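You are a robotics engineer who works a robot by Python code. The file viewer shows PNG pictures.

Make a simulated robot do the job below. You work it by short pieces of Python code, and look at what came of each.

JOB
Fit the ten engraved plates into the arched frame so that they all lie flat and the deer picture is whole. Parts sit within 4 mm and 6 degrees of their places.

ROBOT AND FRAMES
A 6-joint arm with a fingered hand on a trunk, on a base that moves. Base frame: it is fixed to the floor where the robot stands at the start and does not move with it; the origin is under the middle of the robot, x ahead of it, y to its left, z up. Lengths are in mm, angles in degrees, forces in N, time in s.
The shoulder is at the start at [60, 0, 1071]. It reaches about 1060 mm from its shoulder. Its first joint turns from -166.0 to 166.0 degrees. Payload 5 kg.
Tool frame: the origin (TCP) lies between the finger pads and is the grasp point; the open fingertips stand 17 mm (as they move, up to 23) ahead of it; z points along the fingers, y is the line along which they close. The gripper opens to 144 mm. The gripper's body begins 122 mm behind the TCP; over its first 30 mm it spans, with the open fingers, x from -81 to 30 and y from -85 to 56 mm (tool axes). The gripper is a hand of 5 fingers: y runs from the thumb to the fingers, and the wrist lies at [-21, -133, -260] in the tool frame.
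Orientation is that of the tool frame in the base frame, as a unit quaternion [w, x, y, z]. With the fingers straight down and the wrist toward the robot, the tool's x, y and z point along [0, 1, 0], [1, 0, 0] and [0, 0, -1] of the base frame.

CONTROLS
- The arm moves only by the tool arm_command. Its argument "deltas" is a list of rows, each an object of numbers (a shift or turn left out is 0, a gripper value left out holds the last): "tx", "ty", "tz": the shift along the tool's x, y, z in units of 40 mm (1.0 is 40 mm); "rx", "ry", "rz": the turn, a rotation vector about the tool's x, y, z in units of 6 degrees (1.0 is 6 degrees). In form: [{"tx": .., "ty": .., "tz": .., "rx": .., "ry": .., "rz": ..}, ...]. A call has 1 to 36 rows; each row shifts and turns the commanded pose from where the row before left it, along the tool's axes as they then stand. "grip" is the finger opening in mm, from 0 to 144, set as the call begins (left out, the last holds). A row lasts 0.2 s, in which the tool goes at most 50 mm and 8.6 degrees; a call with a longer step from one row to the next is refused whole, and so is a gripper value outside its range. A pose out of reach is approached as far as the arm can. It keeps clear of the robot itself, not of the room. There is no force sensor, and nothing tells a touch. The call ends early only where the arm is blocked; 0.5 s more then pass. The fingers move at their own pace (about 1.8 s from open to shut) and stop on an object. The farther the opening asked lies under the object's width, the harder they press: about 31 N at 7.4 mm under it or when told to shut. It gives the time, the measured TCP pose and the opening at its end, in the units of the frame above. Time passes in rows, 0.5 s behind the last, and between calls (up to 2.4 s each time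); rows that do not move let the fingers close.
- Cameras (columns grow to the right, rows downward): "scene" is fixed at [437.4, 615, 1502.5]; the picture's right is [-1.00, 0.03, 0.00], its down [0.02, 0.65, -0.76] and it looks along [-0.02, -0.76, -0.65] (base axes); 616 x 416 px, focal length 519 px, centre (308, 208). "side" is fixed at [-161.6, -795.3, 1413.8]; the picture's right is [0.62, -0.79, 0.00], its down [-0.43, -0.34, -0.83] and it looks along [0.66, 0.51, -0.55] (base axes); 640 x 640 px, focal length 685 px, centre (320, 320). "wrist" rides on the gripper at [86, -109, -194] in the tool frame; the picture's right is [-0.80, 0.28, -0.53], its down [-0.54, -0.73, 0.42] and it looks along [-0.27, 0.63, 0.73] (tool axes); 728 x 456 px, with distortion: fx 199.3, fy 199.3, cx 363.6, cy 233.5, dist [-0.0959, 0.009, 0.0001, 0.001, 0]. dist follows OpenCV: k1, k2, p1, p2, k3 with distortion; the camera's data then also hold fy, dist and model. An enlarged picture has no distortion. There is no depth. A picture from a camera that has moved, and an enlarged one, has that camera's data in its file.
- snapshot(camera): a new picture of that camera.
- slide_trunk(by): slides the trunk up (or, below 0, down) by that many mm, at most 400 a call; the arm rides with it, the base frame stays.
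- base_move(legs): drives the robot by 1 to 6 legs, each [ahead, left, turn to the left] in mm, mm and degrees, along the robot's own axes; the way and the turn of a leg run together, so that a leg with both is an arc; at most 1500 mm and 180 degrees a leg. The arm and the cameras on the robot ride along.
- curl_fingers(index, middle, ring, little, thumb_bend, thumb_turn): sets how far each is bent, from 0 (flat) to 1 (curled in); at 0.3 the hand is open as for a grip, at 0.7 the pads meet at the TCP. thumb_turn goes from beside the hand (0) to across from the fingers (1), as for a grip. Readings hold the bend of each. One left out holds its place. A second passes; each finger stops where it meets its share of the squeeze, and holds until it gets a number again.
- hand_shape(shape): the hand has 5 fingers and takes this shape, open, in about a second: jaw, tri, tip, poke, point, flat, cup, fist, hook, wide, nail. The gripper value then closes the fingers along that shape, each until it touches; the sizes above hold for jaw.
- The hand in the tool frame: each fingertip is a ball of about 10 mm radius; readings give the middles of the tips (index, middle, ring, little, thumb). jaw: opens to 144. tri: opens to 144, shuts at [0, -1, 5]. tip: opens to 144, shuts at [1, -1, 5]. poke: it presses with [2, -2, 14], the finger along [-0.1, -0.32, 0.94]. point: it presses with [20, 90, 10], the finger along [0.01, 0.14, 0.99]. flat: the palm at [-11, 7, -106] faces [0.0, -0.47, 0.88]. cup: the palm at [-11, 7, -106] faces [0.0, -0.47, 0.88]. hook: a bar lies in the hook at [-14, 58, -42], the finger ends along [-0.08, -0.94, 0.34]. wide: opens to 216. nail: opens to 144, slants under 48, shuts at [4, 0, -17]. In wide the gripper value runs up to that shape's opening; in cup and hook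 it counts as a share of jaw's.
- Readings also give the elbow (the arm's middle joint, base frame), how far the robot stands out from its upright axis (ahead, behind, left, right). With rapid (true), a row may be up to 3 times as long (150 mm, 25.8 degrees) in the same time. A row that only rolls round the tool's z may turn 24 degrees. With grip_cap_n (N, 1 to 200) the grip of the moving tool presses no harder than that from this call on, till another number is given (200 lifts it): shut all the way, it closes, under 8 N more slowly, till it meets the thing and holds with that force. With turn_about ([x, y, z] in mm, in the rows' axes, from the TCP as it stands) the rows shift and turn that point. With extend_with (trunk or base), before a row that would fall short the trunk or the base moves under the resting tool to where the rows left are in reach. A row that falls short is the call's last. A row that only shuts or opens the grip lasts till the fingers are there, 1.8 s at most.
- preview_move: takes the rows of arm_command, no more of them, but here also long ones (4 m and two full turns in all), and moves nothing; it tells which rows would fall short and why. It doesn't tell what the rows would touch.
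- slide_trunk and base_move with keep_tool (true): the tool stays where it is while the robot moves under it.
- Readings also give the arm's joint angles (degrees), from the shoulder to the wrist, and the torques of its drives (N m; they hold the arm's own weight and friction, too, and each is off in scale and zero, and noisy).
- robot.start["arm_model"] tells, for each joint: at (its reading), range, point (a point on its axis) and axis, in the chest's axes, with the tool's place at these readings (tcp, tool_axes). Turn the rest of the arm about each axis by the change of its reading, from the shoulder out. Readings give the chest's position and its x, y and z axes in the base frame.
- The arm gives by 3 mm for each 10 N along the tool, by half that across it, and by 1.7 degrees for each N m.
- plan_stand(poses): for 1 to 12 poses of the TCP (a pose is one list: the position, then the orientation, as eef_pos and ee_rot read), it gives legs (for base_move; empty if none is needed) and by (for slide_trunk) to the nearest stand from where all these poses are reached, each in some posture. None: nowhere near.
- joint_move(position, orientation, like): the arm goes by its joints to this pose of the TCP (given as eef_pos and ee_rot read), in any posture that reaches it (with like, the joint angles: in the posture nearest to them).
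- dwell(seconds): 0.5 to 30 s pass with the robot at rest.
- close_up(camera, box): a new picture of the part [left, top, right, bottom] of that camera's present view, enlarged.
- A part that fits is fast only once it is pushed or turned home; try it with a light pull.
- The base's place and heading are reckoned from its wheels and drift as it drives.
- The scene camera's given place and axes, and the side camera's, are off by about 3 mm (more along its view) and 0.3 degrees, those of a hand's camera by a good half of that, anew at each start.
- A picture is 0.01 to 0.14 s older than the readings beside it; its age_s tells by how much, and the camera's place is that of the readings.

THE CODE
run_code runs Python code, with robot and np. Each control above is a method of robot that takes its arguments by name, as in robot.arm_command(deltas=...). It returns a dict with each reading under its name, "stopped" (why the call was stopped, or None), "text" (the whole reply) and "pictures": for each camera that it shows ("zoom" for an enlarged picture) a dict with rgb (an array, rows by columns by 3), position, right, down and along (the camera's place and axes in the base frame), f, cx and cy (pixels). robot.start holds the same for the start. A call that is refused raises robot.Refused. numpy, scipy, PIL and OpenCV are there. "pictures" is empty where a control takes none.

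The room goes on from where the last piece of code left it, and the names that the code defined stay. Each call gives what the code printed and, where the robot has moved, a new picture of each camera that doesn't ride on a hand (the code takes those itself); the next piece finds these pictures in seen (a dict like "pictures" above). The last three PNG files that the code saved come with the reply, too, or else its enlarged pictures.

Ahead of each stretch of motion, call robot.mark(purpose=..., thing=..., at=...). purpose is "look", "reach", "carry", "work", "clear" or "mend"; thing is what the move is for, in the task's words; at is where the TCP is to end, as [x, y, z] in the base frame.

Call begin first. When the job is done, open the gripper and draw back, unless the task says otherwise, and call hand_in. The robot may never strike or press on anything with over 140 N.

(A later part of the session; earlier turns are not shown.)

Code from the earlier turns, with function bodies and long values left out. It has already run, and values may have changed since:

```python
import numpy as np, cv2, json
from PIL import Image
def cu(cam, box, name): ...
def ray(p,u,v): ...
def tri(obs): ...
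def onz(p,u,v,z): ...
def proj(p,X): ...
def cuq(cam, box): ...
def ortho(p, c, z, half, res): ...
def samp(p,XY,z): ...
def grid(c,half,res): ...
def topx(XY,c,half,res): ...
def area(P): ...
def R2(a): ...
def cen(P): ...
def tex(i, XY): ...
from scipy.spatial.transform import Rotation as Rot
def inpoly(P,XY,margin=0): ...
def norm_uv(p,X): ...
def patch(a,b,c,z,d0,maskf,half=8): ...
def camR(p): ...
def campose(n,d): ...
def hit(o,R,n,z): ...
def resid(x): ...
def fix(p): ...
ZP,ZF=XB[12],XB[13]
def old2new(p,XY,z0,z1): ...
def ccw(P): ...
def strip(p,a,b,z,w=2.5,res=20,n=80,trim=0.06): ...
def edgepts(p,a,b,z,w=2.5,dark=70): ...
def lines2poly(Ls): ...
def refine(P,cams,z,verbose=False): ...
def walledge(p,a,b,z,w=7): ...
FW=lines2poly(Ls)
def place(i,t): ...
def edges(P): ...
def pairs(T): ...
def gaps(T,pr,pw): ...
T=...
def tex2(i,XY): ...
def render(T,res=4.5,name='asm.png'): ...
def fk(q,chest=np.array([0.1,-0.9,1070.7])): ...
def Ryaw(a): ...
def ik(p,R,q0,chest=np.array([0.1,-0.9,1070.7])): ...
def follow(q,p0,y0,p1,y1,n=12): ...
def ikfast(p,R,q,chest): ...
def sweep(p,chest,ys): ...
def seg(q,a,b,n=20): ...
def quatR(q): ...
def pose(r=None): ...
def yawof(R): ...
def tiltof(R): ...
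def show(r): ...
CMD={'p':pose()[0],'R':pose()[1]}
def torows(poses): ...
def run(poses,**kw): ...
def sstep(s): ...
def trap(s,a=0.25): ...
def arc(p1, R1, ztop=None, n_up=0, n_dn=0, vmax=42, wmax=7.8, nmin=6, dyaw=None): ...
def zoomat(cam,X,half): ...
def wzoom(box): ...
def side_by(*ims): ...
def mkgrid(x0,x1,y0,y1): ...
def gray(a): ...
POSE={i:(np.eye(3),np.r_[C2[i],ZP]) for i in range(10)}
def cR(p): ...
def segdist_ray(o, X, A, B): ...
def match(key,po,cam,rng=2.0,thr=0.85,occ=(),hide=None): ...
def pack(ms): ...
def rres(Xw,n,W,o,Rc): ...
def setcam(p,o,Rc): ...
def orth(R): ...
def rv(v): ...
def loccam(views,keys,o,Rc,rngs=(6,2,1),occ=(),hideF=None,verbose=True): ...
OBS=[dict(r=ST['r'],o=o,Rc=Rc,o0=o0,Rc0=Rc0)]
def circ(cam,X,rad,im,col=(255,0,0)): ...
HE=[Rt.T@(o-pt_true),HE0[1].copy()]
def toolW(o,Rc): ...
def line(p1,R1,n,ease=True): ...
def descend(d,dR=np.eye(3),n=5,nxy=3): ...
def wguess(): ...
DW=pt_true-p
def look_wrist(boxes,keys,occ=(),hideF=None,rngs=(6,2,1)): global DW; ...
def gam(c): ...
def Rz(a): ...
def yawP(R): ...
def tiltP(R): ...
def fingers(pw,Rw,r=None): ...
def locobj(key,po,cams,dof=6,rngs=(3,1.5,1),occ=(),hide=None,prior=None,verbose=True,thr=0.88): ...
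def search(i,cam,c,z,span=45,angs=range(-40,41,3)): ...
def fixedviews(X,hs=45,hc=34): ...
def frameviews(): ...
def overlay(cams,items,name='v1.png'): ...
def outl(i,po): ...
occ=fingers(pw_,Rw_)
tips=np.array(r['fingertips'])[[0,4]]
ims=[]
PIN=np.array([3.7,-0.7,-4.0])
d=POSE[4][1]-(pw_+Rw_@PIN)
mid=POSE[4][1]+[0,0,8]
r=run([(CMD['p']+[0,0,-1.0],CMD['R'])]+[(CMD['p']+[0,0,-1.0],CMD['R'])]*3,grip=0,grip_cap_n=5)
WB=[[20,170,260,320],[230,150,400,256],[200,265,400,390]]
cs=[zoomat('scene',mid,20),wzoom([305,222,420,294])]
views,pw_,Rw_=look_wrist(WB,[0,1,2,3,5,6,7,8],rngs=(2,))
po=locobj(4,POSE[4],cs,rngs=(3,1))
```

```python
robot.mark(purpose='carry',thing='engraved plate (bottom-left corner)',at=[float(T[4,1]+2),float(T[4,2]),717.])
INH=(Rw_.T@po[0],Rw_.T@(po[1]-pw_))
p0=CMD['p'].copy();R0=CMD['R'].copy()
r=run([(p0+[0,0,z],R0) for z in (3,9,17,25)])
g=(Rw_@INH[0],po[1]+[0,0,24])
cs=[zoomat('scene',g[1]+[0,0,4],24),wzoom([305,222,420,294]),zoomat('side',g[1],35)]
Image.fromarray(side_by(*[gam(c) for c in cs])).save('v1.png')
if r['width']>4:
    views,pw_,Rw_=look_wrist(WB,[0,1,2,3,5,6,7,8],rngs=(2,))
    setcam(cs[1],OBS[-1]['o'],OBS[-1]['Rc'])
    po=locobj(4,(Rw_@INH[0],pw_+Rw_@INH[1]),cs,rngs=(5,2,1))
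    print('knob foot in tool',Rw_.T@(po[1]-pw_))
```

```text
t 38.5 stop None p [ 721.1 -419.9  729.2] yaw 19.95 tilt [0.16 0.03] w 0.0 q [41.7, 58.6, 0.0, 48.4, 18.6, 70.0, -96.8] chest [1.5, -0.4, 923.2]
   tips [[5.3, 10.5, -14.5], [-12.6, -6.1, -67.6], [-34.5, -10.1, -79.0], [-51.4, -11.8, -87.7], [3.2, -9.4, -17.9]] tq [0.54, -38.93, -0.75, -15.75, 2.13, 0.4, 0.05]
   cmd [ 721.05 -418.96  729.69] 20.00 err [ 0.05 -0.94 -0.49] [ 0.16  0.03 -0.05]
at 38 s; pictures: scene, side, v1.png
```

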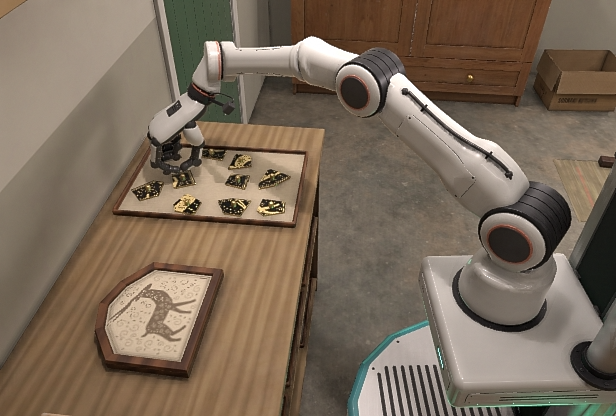

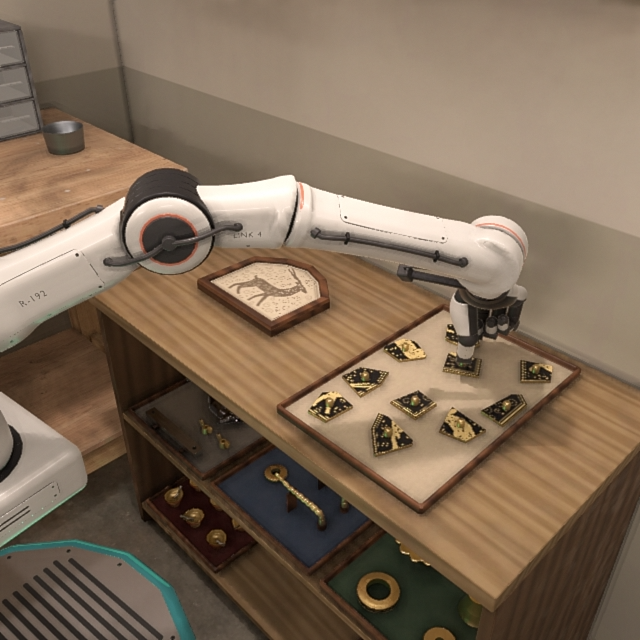

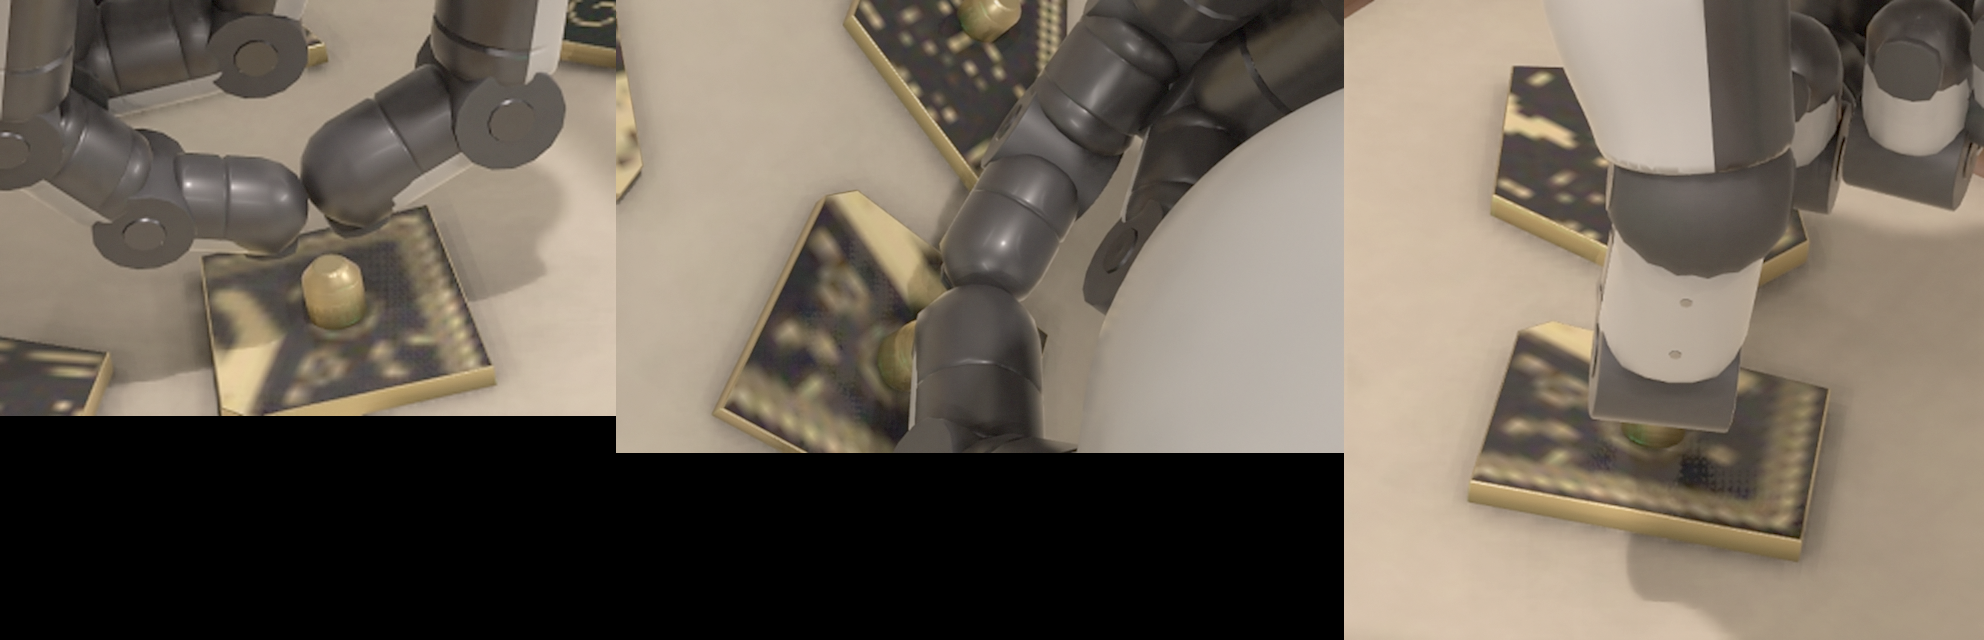

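```python
views,pw_,Rw_=look_wrist(WB,[0,1,2,3,5,6,7,8],rngs=(2,))
POSE[4]=locobj(4,POSE[4],[zoomat('scene',POSE[4][1],26),zoomat('side',POSE[4][1],35)],dof=3,rngs=(5,2,1))
PIN=np.array([3.7,-0.9,-5.4])
d=POSE[4][1]-(pw_+Rw_@PIN);d[2]-=1.0;d[1]-=0.5;print(d)
robot.mark(purpose='mend',thing='engraved plate (bottom-left corner)',at=[float(x) for x in CMD['p']+d])
r=run([(CMD['p'],CMD['R'])]+descend(d,n=5,nxy=3),grip=22)
views,pw_,Rw_=look_wrist(WB,[0,1,2,3,5,6,7,8],rngs=(2,))
print('knob foot in tool',Rw_.T@(POSE[4][1]-pw_))
r=show(robot.arm_command(deltas=[{}],grip=0,grip_cap_n=22))
def snap(X):
    return [zoomat('scene',X+[0,0,6],22),wzoom([305,222,420,294]),zoomat('side',X,35)],[wzoom(b) for b in WB]
def state(i,g,sn=None,name='v1.png'):
    global pw_,Rw_,DW
    cs,views=sn or snap(g[1]);o,Rc=wguess()
    o,Rc,ms=loccam(views,[k for k in range(10) if k!=i and POSE[k][1][1]<-200],o,Rc,rngs=(2,),verbose=False);pw_,Rw_=toolW(o,Rc);DW=pw_-pose()[0]
    setcam(cs[1],o,Rc);po=locobj(i,g,cs,rngs=(4,1))
    print(' tcpW',pw_,'W-cmd',pw_-CMD['p'],'foot in tool',None if po is None else Rw_.T@(po[1]-pw_))
    Image.fromarray(side_by(*[cv2.resize(gam(c),None,fx=1.4,fy=1.4,interpolation=cv2.INTER_CUBIC) for c in cs[:2]])).save(name)
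    return po
s1=snap(POSE[4][1])
r=show(robot.dwell(seconds=0.5))
s2=snap(POSE[4][1])
po=state(4,POSE[4],s1,'v1.png');po=state(4,POSE[4],s2,'v2.png')
```

```text
cam n 290 {1: 83, 2: 68, 3: 54, 5: 44, 8: 41} med res 0.38 sd [0.01 0.02 0.01 0.   0.   0.  ]
 tcpW [ 718.07 -418.97  730.05] yaw 19.76 tilt [-0.12  0.18] W-read [-3.03  0.93  0.85] W-cmd [-2.97 -0.02  0.37]
 obj 4 n [45, 42] t [ 715.55 -418.19  711.9 ] yaw 0.52 tilt [-0.    0.02] res 0.93 sd [0.01 0.01 0.02]
[ -0.45  -2.91 -24.55]
t 40.4 stop None p [ 720.2 -420.8  706.6] yaw 19.95 tilt [0.16 0.03] w 20.0 q [41.9, 60.6, 0.0, 48.2, 19.9, 68.4, -97.7] chest [1.4, -0.4, 923.3]
   tips [[4.1, 20.0, -16.0], [-12.1, -5.4, -67.1], [-35.8, -9.2, -77.7], [-51.4, -11.8, -87.7], [3.2, -22.2, -17.6]] tq [0.86, -37.72, -0.5, -13.39, 1.84, 0.28, -0.18]
   cmd [ 720.6  -421.87  705.14] 20.00 err [-0.4   1.07  1.46] [ 0.16  0.03 -0.05]
 cam n 118 {0: 2, 1: 50, 2: 2, 3: 2, 5: 36, 8: 26} med res 0.38 sd [0.04 0.03 0.02 0.01 0.01 0.  ]
 tcpW [ 718.45 -421.67  706.28] yaw 19.77 tilt [-0.06  0.15] W-read [-1.75 -0.87 -0.32] W-cmd [-2.15  0.2   1.14]
knob foot in tool [ 4.25 -1.57 -5.62]
t 41.4 stop None p [ 723.  -421.3  705.8] yaw 19.95 tilt [0.16 0.03] w 8.9 q [41.9, 60.6, 0.0, 48.3, 20.0, 68.4, -97.7] chest [1.4, -0.3, 923.3]
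   tips [[5.9, 12.0, -15.4], [-12.1, -5.4, -67.1], [-35.8, -9.2, -77.7], [-51.4, -11.8, -87.7], [4.0, -19.1, -18.3]] tq [0.35, -36.27, -0.61, -14.01, 1.21, 0.26, -0.05]
t 41.9 stop None p [ 720.4 -421.   704. ] yaw 19.95 tilt [0.07 0.09] w 7.6 q [41.9, 60.6, 0.0, 48.4, 19.9, 68.3, -97.8] chest [1.4, -0.4, 923.2]
   tips [[6.3, 11.0, -16.8], [-12.1, -4.8, -71.9], [-35.2, -10.2, -82.9], [-51.0, -11.0, -92.2], [2.8, -16.2, -18.8]] tq [-0.86, -38.73, -0.7, -14.27, 2.17, 0.32, -0.08]
 obj 4 n [22, 26, 22] t [ 714.93 -418.1   711.87] yaw 0.92 tilt [-0.02  0.08] res 0.58 sd [0.02 0.01 0.01 0.03 0.03 0.03]
 tcpW [ 718.86 -421.01  706.68] W-cmd [-1.74  0.86  1.54] foot in tool [ 4.06 -2.73 -5.19]
 obj 4 n [20, 26, 22] t [ 713.95 -417.92  711.88] yaw 1.36 tilt [0.   0.11] res 0.45 sd [0.02 0.01 0.02 0.04 0.03 0.03]
 tcpW [ 718.09 -421.67  705.58] W-cmd [-2.5   0.2   0.44] foot in tool [ 4.92 -2.66 -6.3 ]
at 42 s; pictures: scene, side, v1.png, v2.png
```

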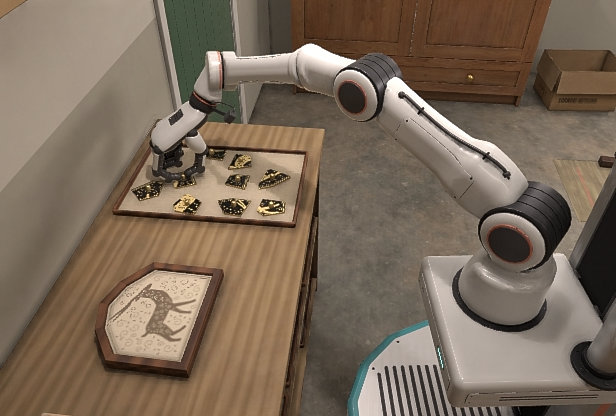

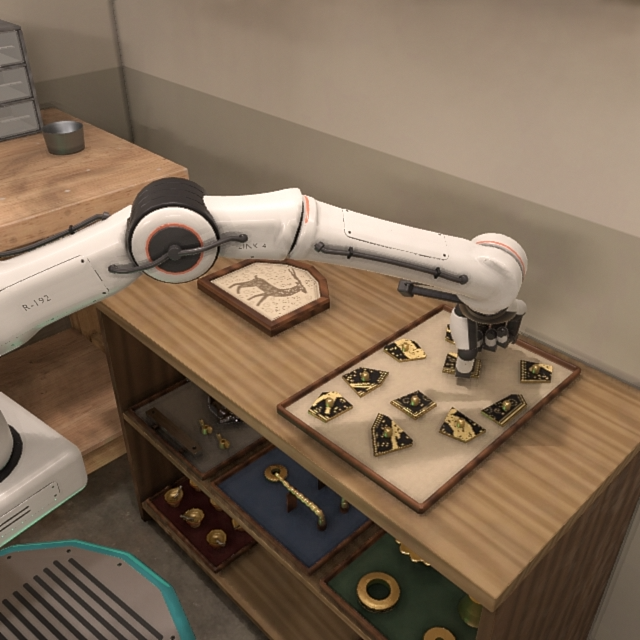

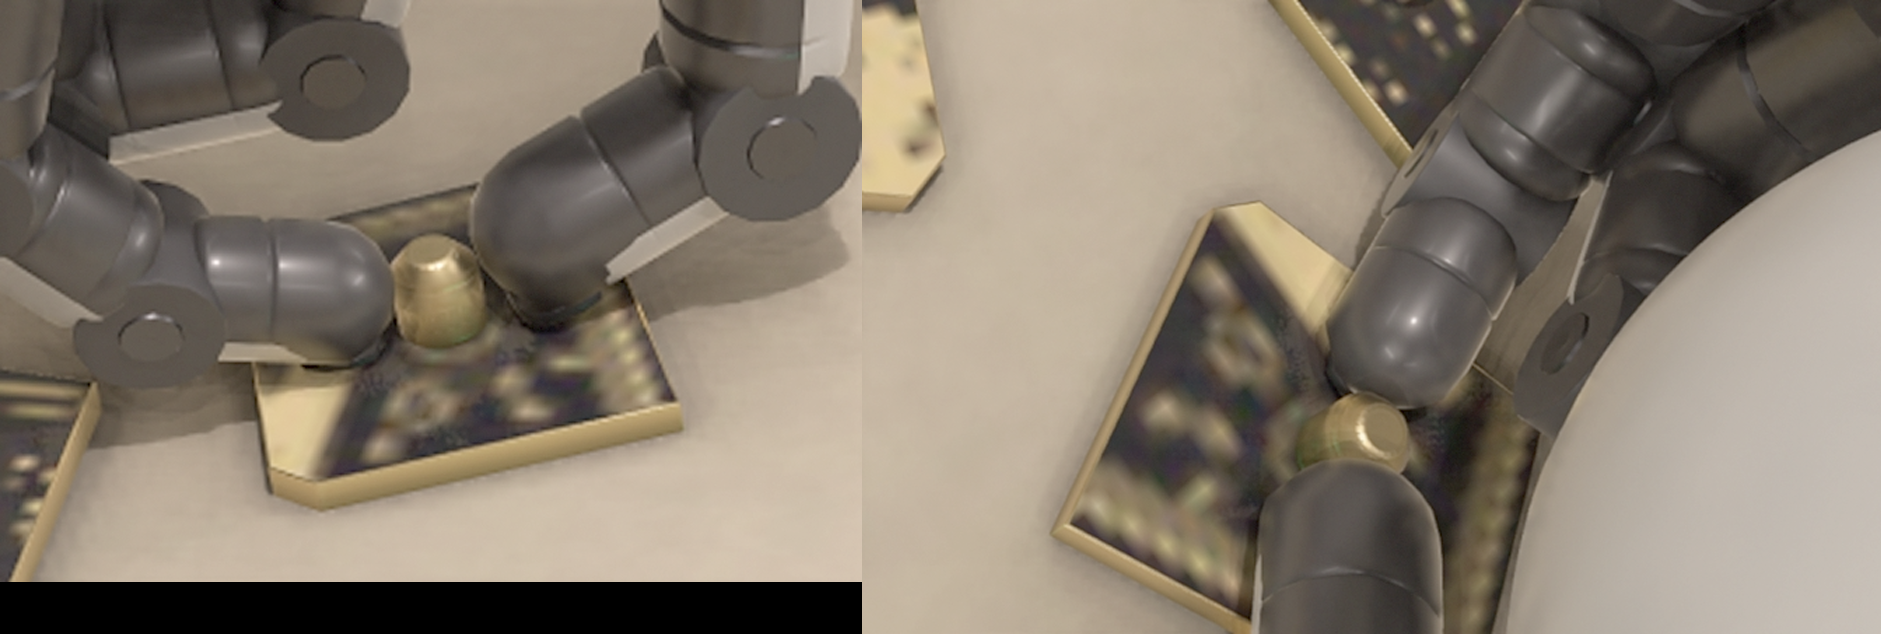

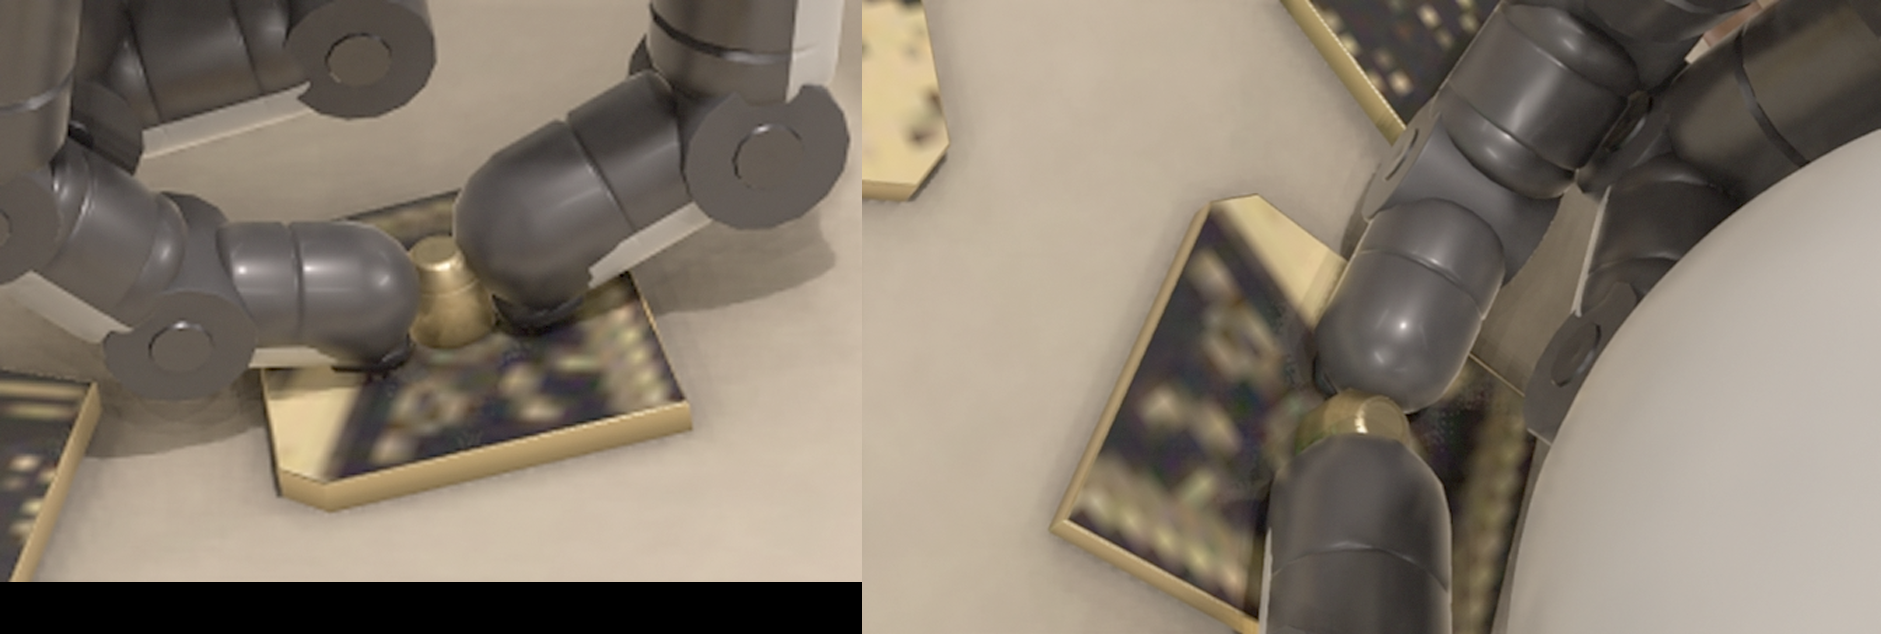

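```python
robot.mark(purpose='carry',thing='engraved plate (bottom-left corner)',at=[float(T[4,1]+2),float(T[4,2]),717.])
p0=CMD['p'].copy();R0=CMD['R'].copy()
r=run([(p0+[0,0,z],R0) for z in (1,2.5,4,5)])
g=(po[0],po[1]+[0,0,3])
po2=state(4,g)
```

```text
t 43.1 stop None p [ 720.3 -422.6  709.9] yaw 19.95 tilt [0.07 0.09] w 5.3 q [42.0, 60.4, 0.0, 48.0, 19.6, 68.9, -97.7] chest [1.6, -0.5, 923.3]
   tips [[6.0, 11.1, -16.0], [-12.2, -2.9, -83.5], [-35.8, -6.2, -93.0], [-51.2, -8.5, -100.1], [3.1, -16.1, -18.0]] tq [0.36, -39.58, -0.66, -16.04, 2.23, 0.49, 0.06]
   cmd [ 720.6  -421.87  710.14] 20.00 err [-0.3  -0.73 -0.24] [ 0.07  0.09 -0.05]
 obj 4 n [20, 23, 22] t [ 713.74 -419.08  715.62] yaw 3.72 tilt [0.81 1.55] res 0.47 sd [0.01 0.01 0.01 0.04 0.03 0.03]
 tcpW [ 717.99 -422.7   710.29] W-cmd [-2.6  -0.83  0.15] foot in tool [ 4.84 -2.8  -5.32]
at 43 s; pictures: scene, side, v1.png
```

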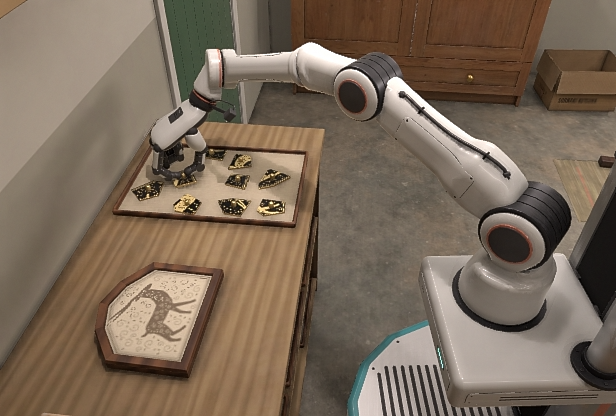

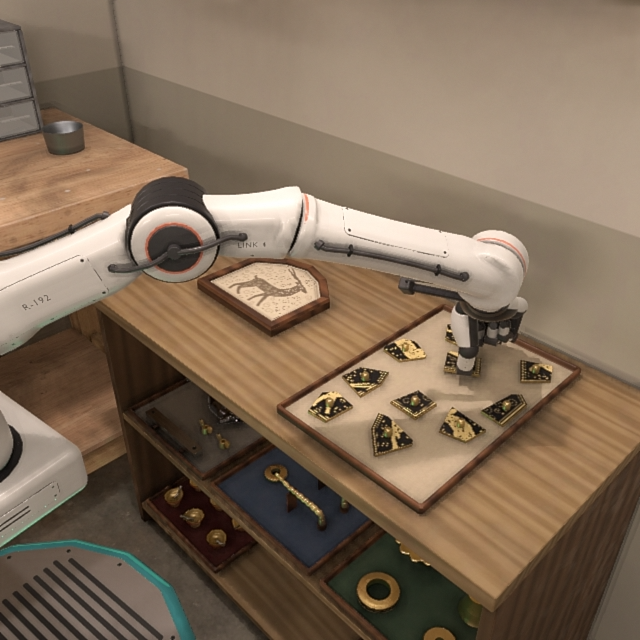

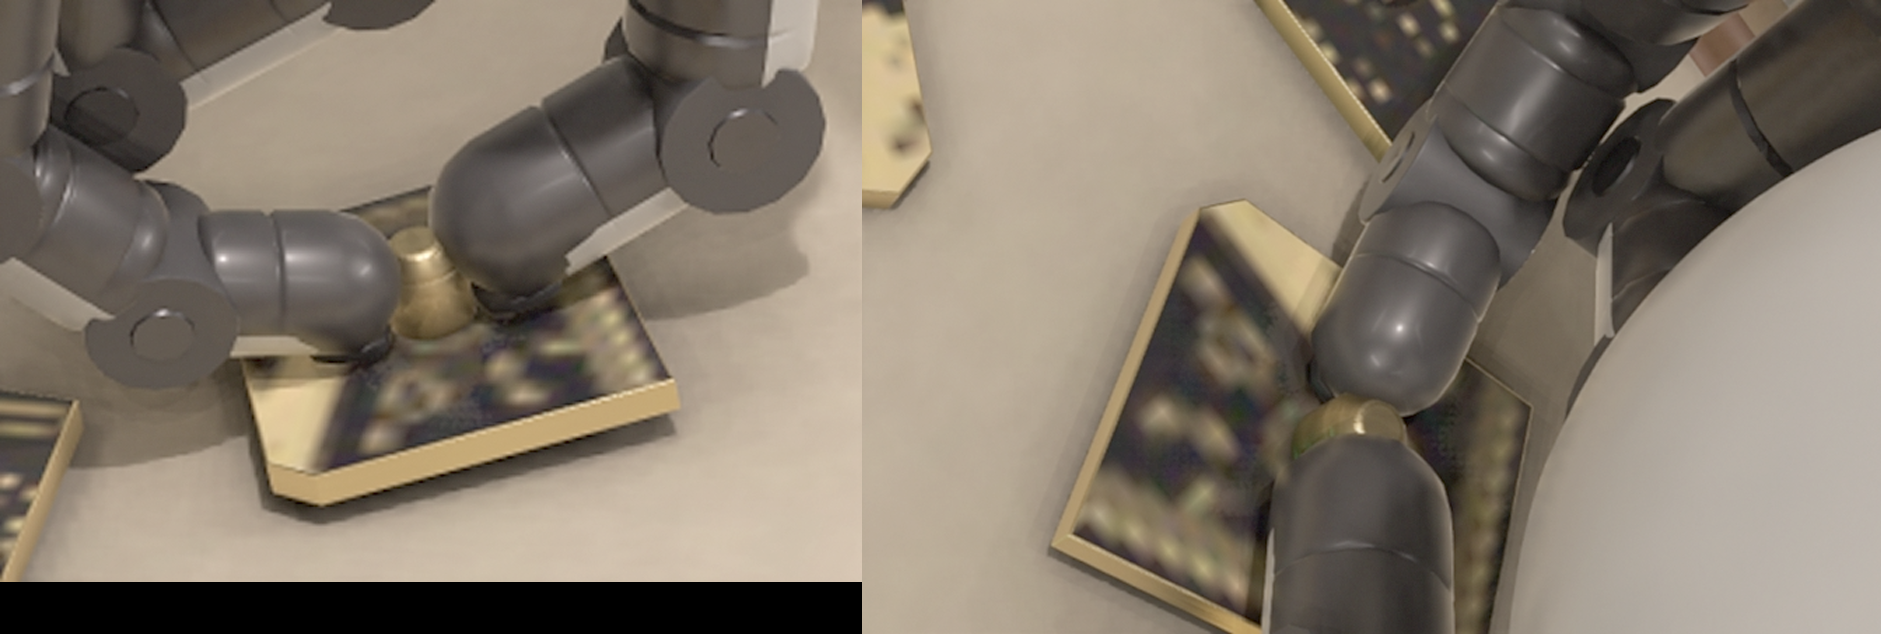

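```python
INH=(Rw_.T@po2[0],Rw_.T@(po2[1]-pw_))
p0=CMD['p'].copy();R0=CMD['R'].copy()
r=run([(p0+[0,0,z],R0) for z in (2,7,14,20,24)])
g=(po2[0],po2[1]+[0,0,24])
po3=state(4,g)
```

```text
t 44.6 stop None p [ 719.5 -421.7  734.8] yaw 19.95 tilt [0.07 0.09] w 5.0 q [42.0, 58.8, 0.0, 47.5, 18.1, 70.9, -96.8] chest [1.6, -0.4, 923.3]
   tips [[6.0, 11.1, -16.0], [-12.2, -2.9, -83.5], [-35.8, -6.2, -93.0], [-51.2, -8.5, -100.1], [3.1, -16.1, -18.0]] tq [0.08, -40.05, -0.18, -15.81, 2.5, 0.36, -0.05]
   cmd [ 720.6  -421.87  734.14] 20.00 err [-1.1   0.17  0.66] [ 0.07  0.09 -0.05]
 obj 4 n [20, 24, 22] t [ 712.76 -418.54  739.42] yaw 2.58 tilt [0.88 1.55] res 0.86 sd [0.02 0.02 0.02 0.05 0.04 0.05]
 tcpW [ 716.97 -422.37  734.3 ] W-cmd [-3.63 -0.5   0.17] foot in tool [ 5.03 -2.69 -5.11]
at 45 s; pictures: scene, side, v1.png
```

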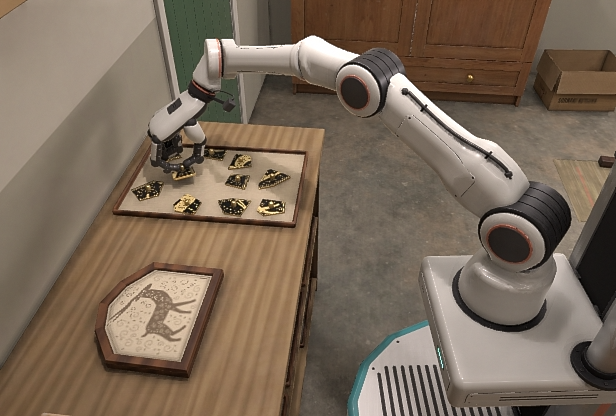

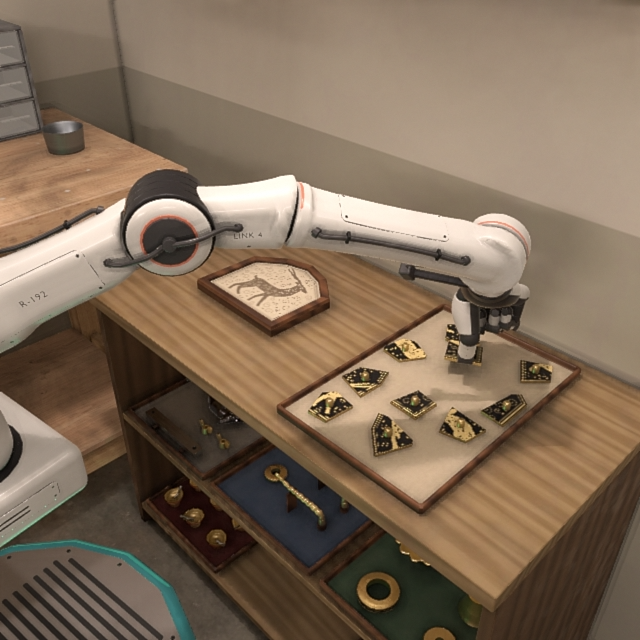

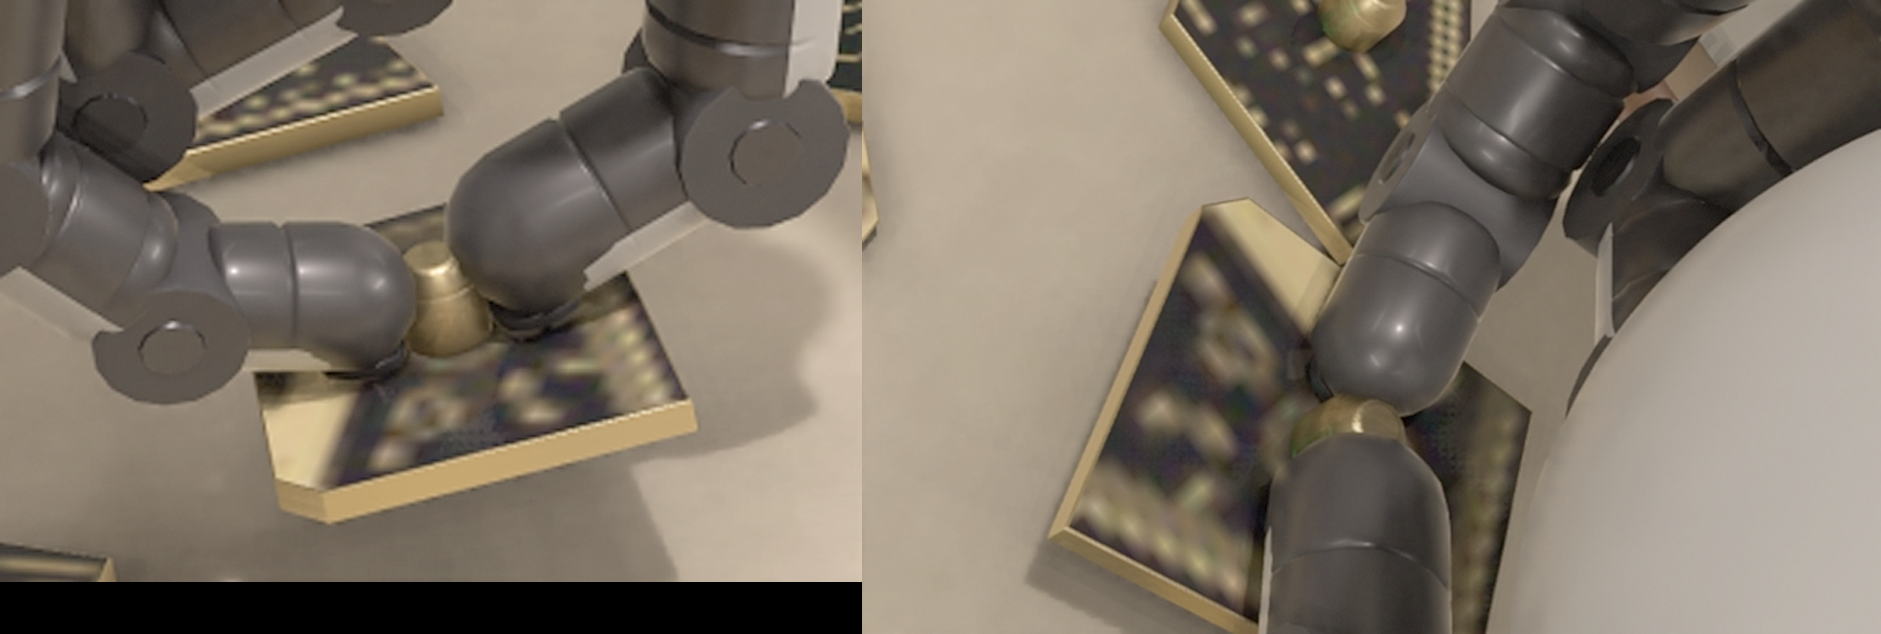

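```python
INH=(Rw_.T@po3[0],Rw_.T@(po3[1]-pw_))
def wbox(X,pad=6):
    o,Rc=wguess();Y=(np.asarray(X,float)-o)@Rc.T;Y=Y[Y[:,2]>20];n=Y[:,:2]/Y[:,2:];r2=np.minimum((n**2).sum(1),5)
    uv=n*(1-0.0959*r2+0.009*r2**2)[:,None]*199.3+[363.6,233.5]
    lo=np.clip(uv.min(0)-pad,0,[700,430]);hi=np.clip(uv.max(0)+pad,lo+20,[728,456])
    return [int(lo[0]),int(lo[1]),int(hi[0]),int(hi[1])]
def cmd_for(plate_R,plate_t):
    # commanded TCP pose that brings the held plate to the given pose (from the last measured hand pose)
    Rt=plate_R@INH[0].T;pt=plate_t-Rt@INH[1];D=Rt@Rw_.T
    return CMD['p']+(pt-pw_),D@CMD['R']
ex=np.array([np.cos(np.radians(-9.52)),np.sin(np.radians(-9.52))]);ey=np.array([-ex[1],ex[0]])
tp=np.r_[T[4,1:]+2*ex-2*ey,ZF+5+11]
p1,R1=cmd_for(Rz(T[4,0]),tp);print(p1,yawof(R1),tiltof(R1))
path=arc(p1,R1,ztop=762,n_up=5,n_dn=8,vmax=36,wmax=7.5)
print(len(path),robot.preview_move(deltas=torows(path))['text'])
robot.mark(purpose='carry',thing='engraved plate (bottom-left corner)',at=[float(p1[0]),float(p1[1]),float(p1[2]-11)])
r=run(path)
PLACED=[]
def hideplates(extra=()):
    def h(X):
        bad=np.zeros(X.shape[:-1],bool)
        for k in PLACED: bad|=inpoly(outl(k,POSE[k])[:,:2],X[...,:2],-7)
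        for P in extra: bad|=inpoly(P,X[...,:2],-3)
        return bad
    return h
def fviews():
    Wp=np.c_[FW,np.full(7,ZF)];c=Wp.mean(0)
    return [wzoom(wbox(np.vstack([Wp[[0,1,2]],c,(Wp[0]+Wp[6])/2]))),wzoom(wbox(np.vstack([Wp[[2,3,4,5]],c]))),wzoom(wbox(np.vstack([Wp[[5,6]],c,(Wp[0]+Wp[6])/2])))]
def held_guess():
    o,Rc=wguess();pw,Rw=toolW(o,Rc);return Rw@INH[0],pw+Rw@INH[1]
def snapF(i):
    g=held_guess();return [zoomat('scene',g[1],34),wzoom(wbox(outl(i,g),10)),zoomat('side',g[1],42)],fviews()
def stateF(i,sn=None,name='v1.png',rngs=(6,2,1)):
    global pw_,Rw_,DW,INH
    cs,views=sn or snapF(i);o,Rc=wguess()
    o,Rc,ms=loccam(views,['F']+PLACED,o,Rc,rngs=rngs,hideF=hideplates());pw_,Rw_=toolW(o,Rc);DW=pw_-pose()[0]
    setcam(cs[1],o,Rc);po=locobj(i,(Rw_@INH[0],pw_+Rw_@INH[1]),cs,rngs=(5,2,1))
    print(' tcpW',pw_,'%.2f'%yawof(Rw_),tiltof(Rw_),'W-cmd',pw_-CMD['p'])
    if po is not None:
        N=(Rw_.T@po[0],Rw_.T@(po[1]-pw_));print(' in hand',N[1],'change',N[1]-INH[1],np.degrees(Rot.from_matrix(N[0]@INH[0].T).as_rotvec()));INH=N
    overlay(cs,[(outl(i,po),(0,255,0))] if po is not None else [],name)
    return po
po=stateF(4)
```

```text
[664.31  74.86 728.75] -102.11240465163971 [-0.85  1.57]
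30 every row is in reach
fingertips at the last pose, as now bent (base frame): [[668.0, 64.0, 745.0], [655.0, 82.0, 813.0], [633.0, 90.0, 823.0], [618.0, 96.0, 830.0], [671.0, 91.0, 746.0]]
t 51.9 stop None p [665.5  75.3 730. ] yaw -102.05 tilt [-0.74  1.69] w 2.7 q [-18.9, 44.1, 0.0, 74.4, -63.5, 103.0, 97.7] chest [2.4, 0.4, 923.7]
   tips [[13.5, 7.9, -16.3], [-12.2, -2.9, -83.5], [-35.8, -6.2, -93.0], [-51.2, -8.5, -100.1], [3.1, -16.1, -18.0]] tq [0.1, -32.5, -0.84, -13.08, -2.13, 0.43, 0.11]
   cmd [664.31  74.86 728.75] -102.11 err [1.19 0.44 1.25] [0.1  0.12 0.06]
 cam n 460 {'F': 460} med res 0.32 sd [0.03 0.02 0.04 0.01 0.01 0.  ]
 obj 4 NOT FOUND [1, 0, 0]
 tcpW [662.1   72.27 729.61] -102.20 [-0.63  1.77] W-cmd [-2.21 -2.59  0.86]
at 52 s; pictures: scene, side, v1.png
```

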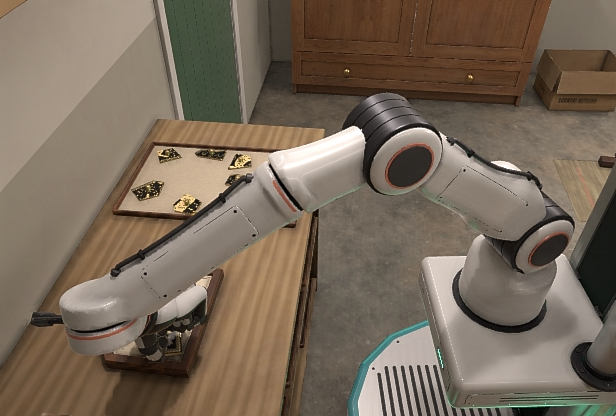

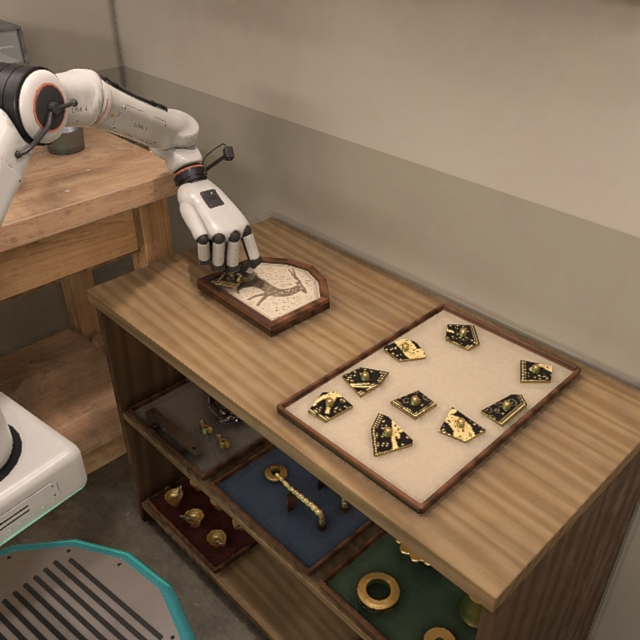

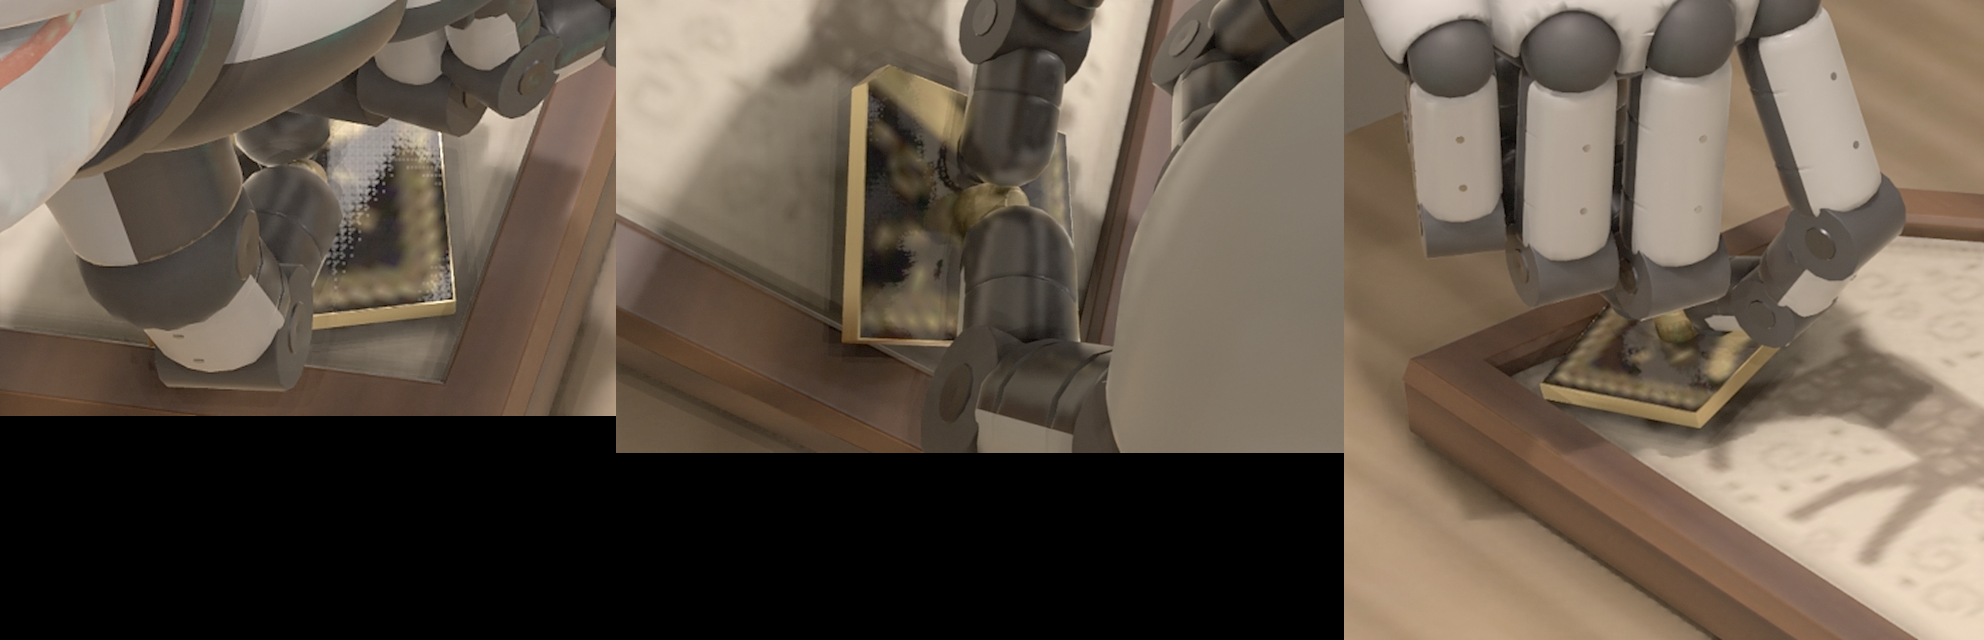

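```python
g=(Rw_@INH[0],pw_+Rw_@INH[1])
cs=[setcam(wzoom(wbox(outl(4,g),16)),Rw_@HE[0]+pw_,HE[1]@Rw_.T),zoomat('side',g[1],42),zoomat('scene',g[1],34)]
def search_occ(i,cams,g,angs,shifts=((0,0,0),)):
    res=[]
    for a in angs:
        for s in shifts:
            R=Rz(a)@g[0];n=sum(len(match(i,(R,g[1]+s),c,6,thr=0.85)) for c in cams);res.append((n,a,s))
    n,a,s=max(res);print(' angle search',n,a,s);return Rz(a)@g[0],g[1]+s
g2=search_occ(4,cs[:2],g,range(8,44,5),[tuple(Rw_@[3,-1,1])])
po=locobj(4,g2,cs,rngs=(6,3,1.5,1))
overlay(cs,[(outl(4,po),(0,255,0))] if po else [])
robot.mark(purpose='mend',thing='engraved plate (bottom-left corner)',at=[672.,72.,718.])
if po is not None:
    INH=(Rw_.T@po[0],Rw_.T@(po[1]-pw_));print(INH[1],outl(4,po)[:,2]-5-ZF)
    dy=(T[4,0]-yawP(po[0])+180)%360-180-2
    Rn=Rz(dy)@po[0]
    p1,R1=cmd_for(Rn,np.r_[T[4,1:]+6*ex-6*ey,po[1][2]])
    dz=ZF+5-po[1][2]-0.8
    p0=CMD['p'];R0=CMD['R'];path=[]
    for s,sz in ((.22,0),(.55,0),(.85,.1),(1,.4),(1,.8),(1,1)):
        path.append((p0+(p1-p0)*s+[0,0,dz*sz],Rz(dy*s)@R0))
    r=run(path)
    po=stateF(4,name='v2.png')
```

```text
angle search 17 28 (np.float64(3.111106234983646), np.float64(0.3313363902219027), np.float64(-1.1005608530020448))
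 obj 4 n [11, 22, 8] t [672.24  74.14 731.2 ] yaw -96.35 tilt [ -0.86 -11.39] res 1.35 sd [0.03 0.03 0.03 0.1  0.1  0.07]
[ 9.47 -3.94 -1.92] [14.34 15.02 12.36  1.21  4.11]
t 53.2 stop None p [661.8  76.7 725.2] yaw -127.55 tilt [-0.21  1.52] w 4.4 q [-16.2, 53.1, 0.0, 59.2, -64.0, 123.9, 102.7] chest [1.6, 0.1, 924.0]
   tips [[5.7, 10.4, -15.8], [-12.2, -2.9, -83.5], [-35.8, -6.2, -93.0], [-51.2, -8.5, -100.1], [5.9, -15.8, -17.8]] tq [0.22, -28.58, -0.49, -10.04, -0.76, -0.2, -0.08]
   cmd [661.82  76.58 719.61] -127.32 err [-0.02  0.12  5.59] [-0.12 -0.26 -0.22]
 cam n 618 {'F': 618} med res 0.78 sd [0.03 0.03 0.03 0.01 0.01 0.  ]
 obj 4 NOT FOUND [0, 0, 0]
 tcpW [659.31  74.96 725.78] -127.79 [0.02 1.54] W-cmd [-2.51 -1.62  6.18]
at 53 s; pictures: scene, side, v1.png, v2.png
```

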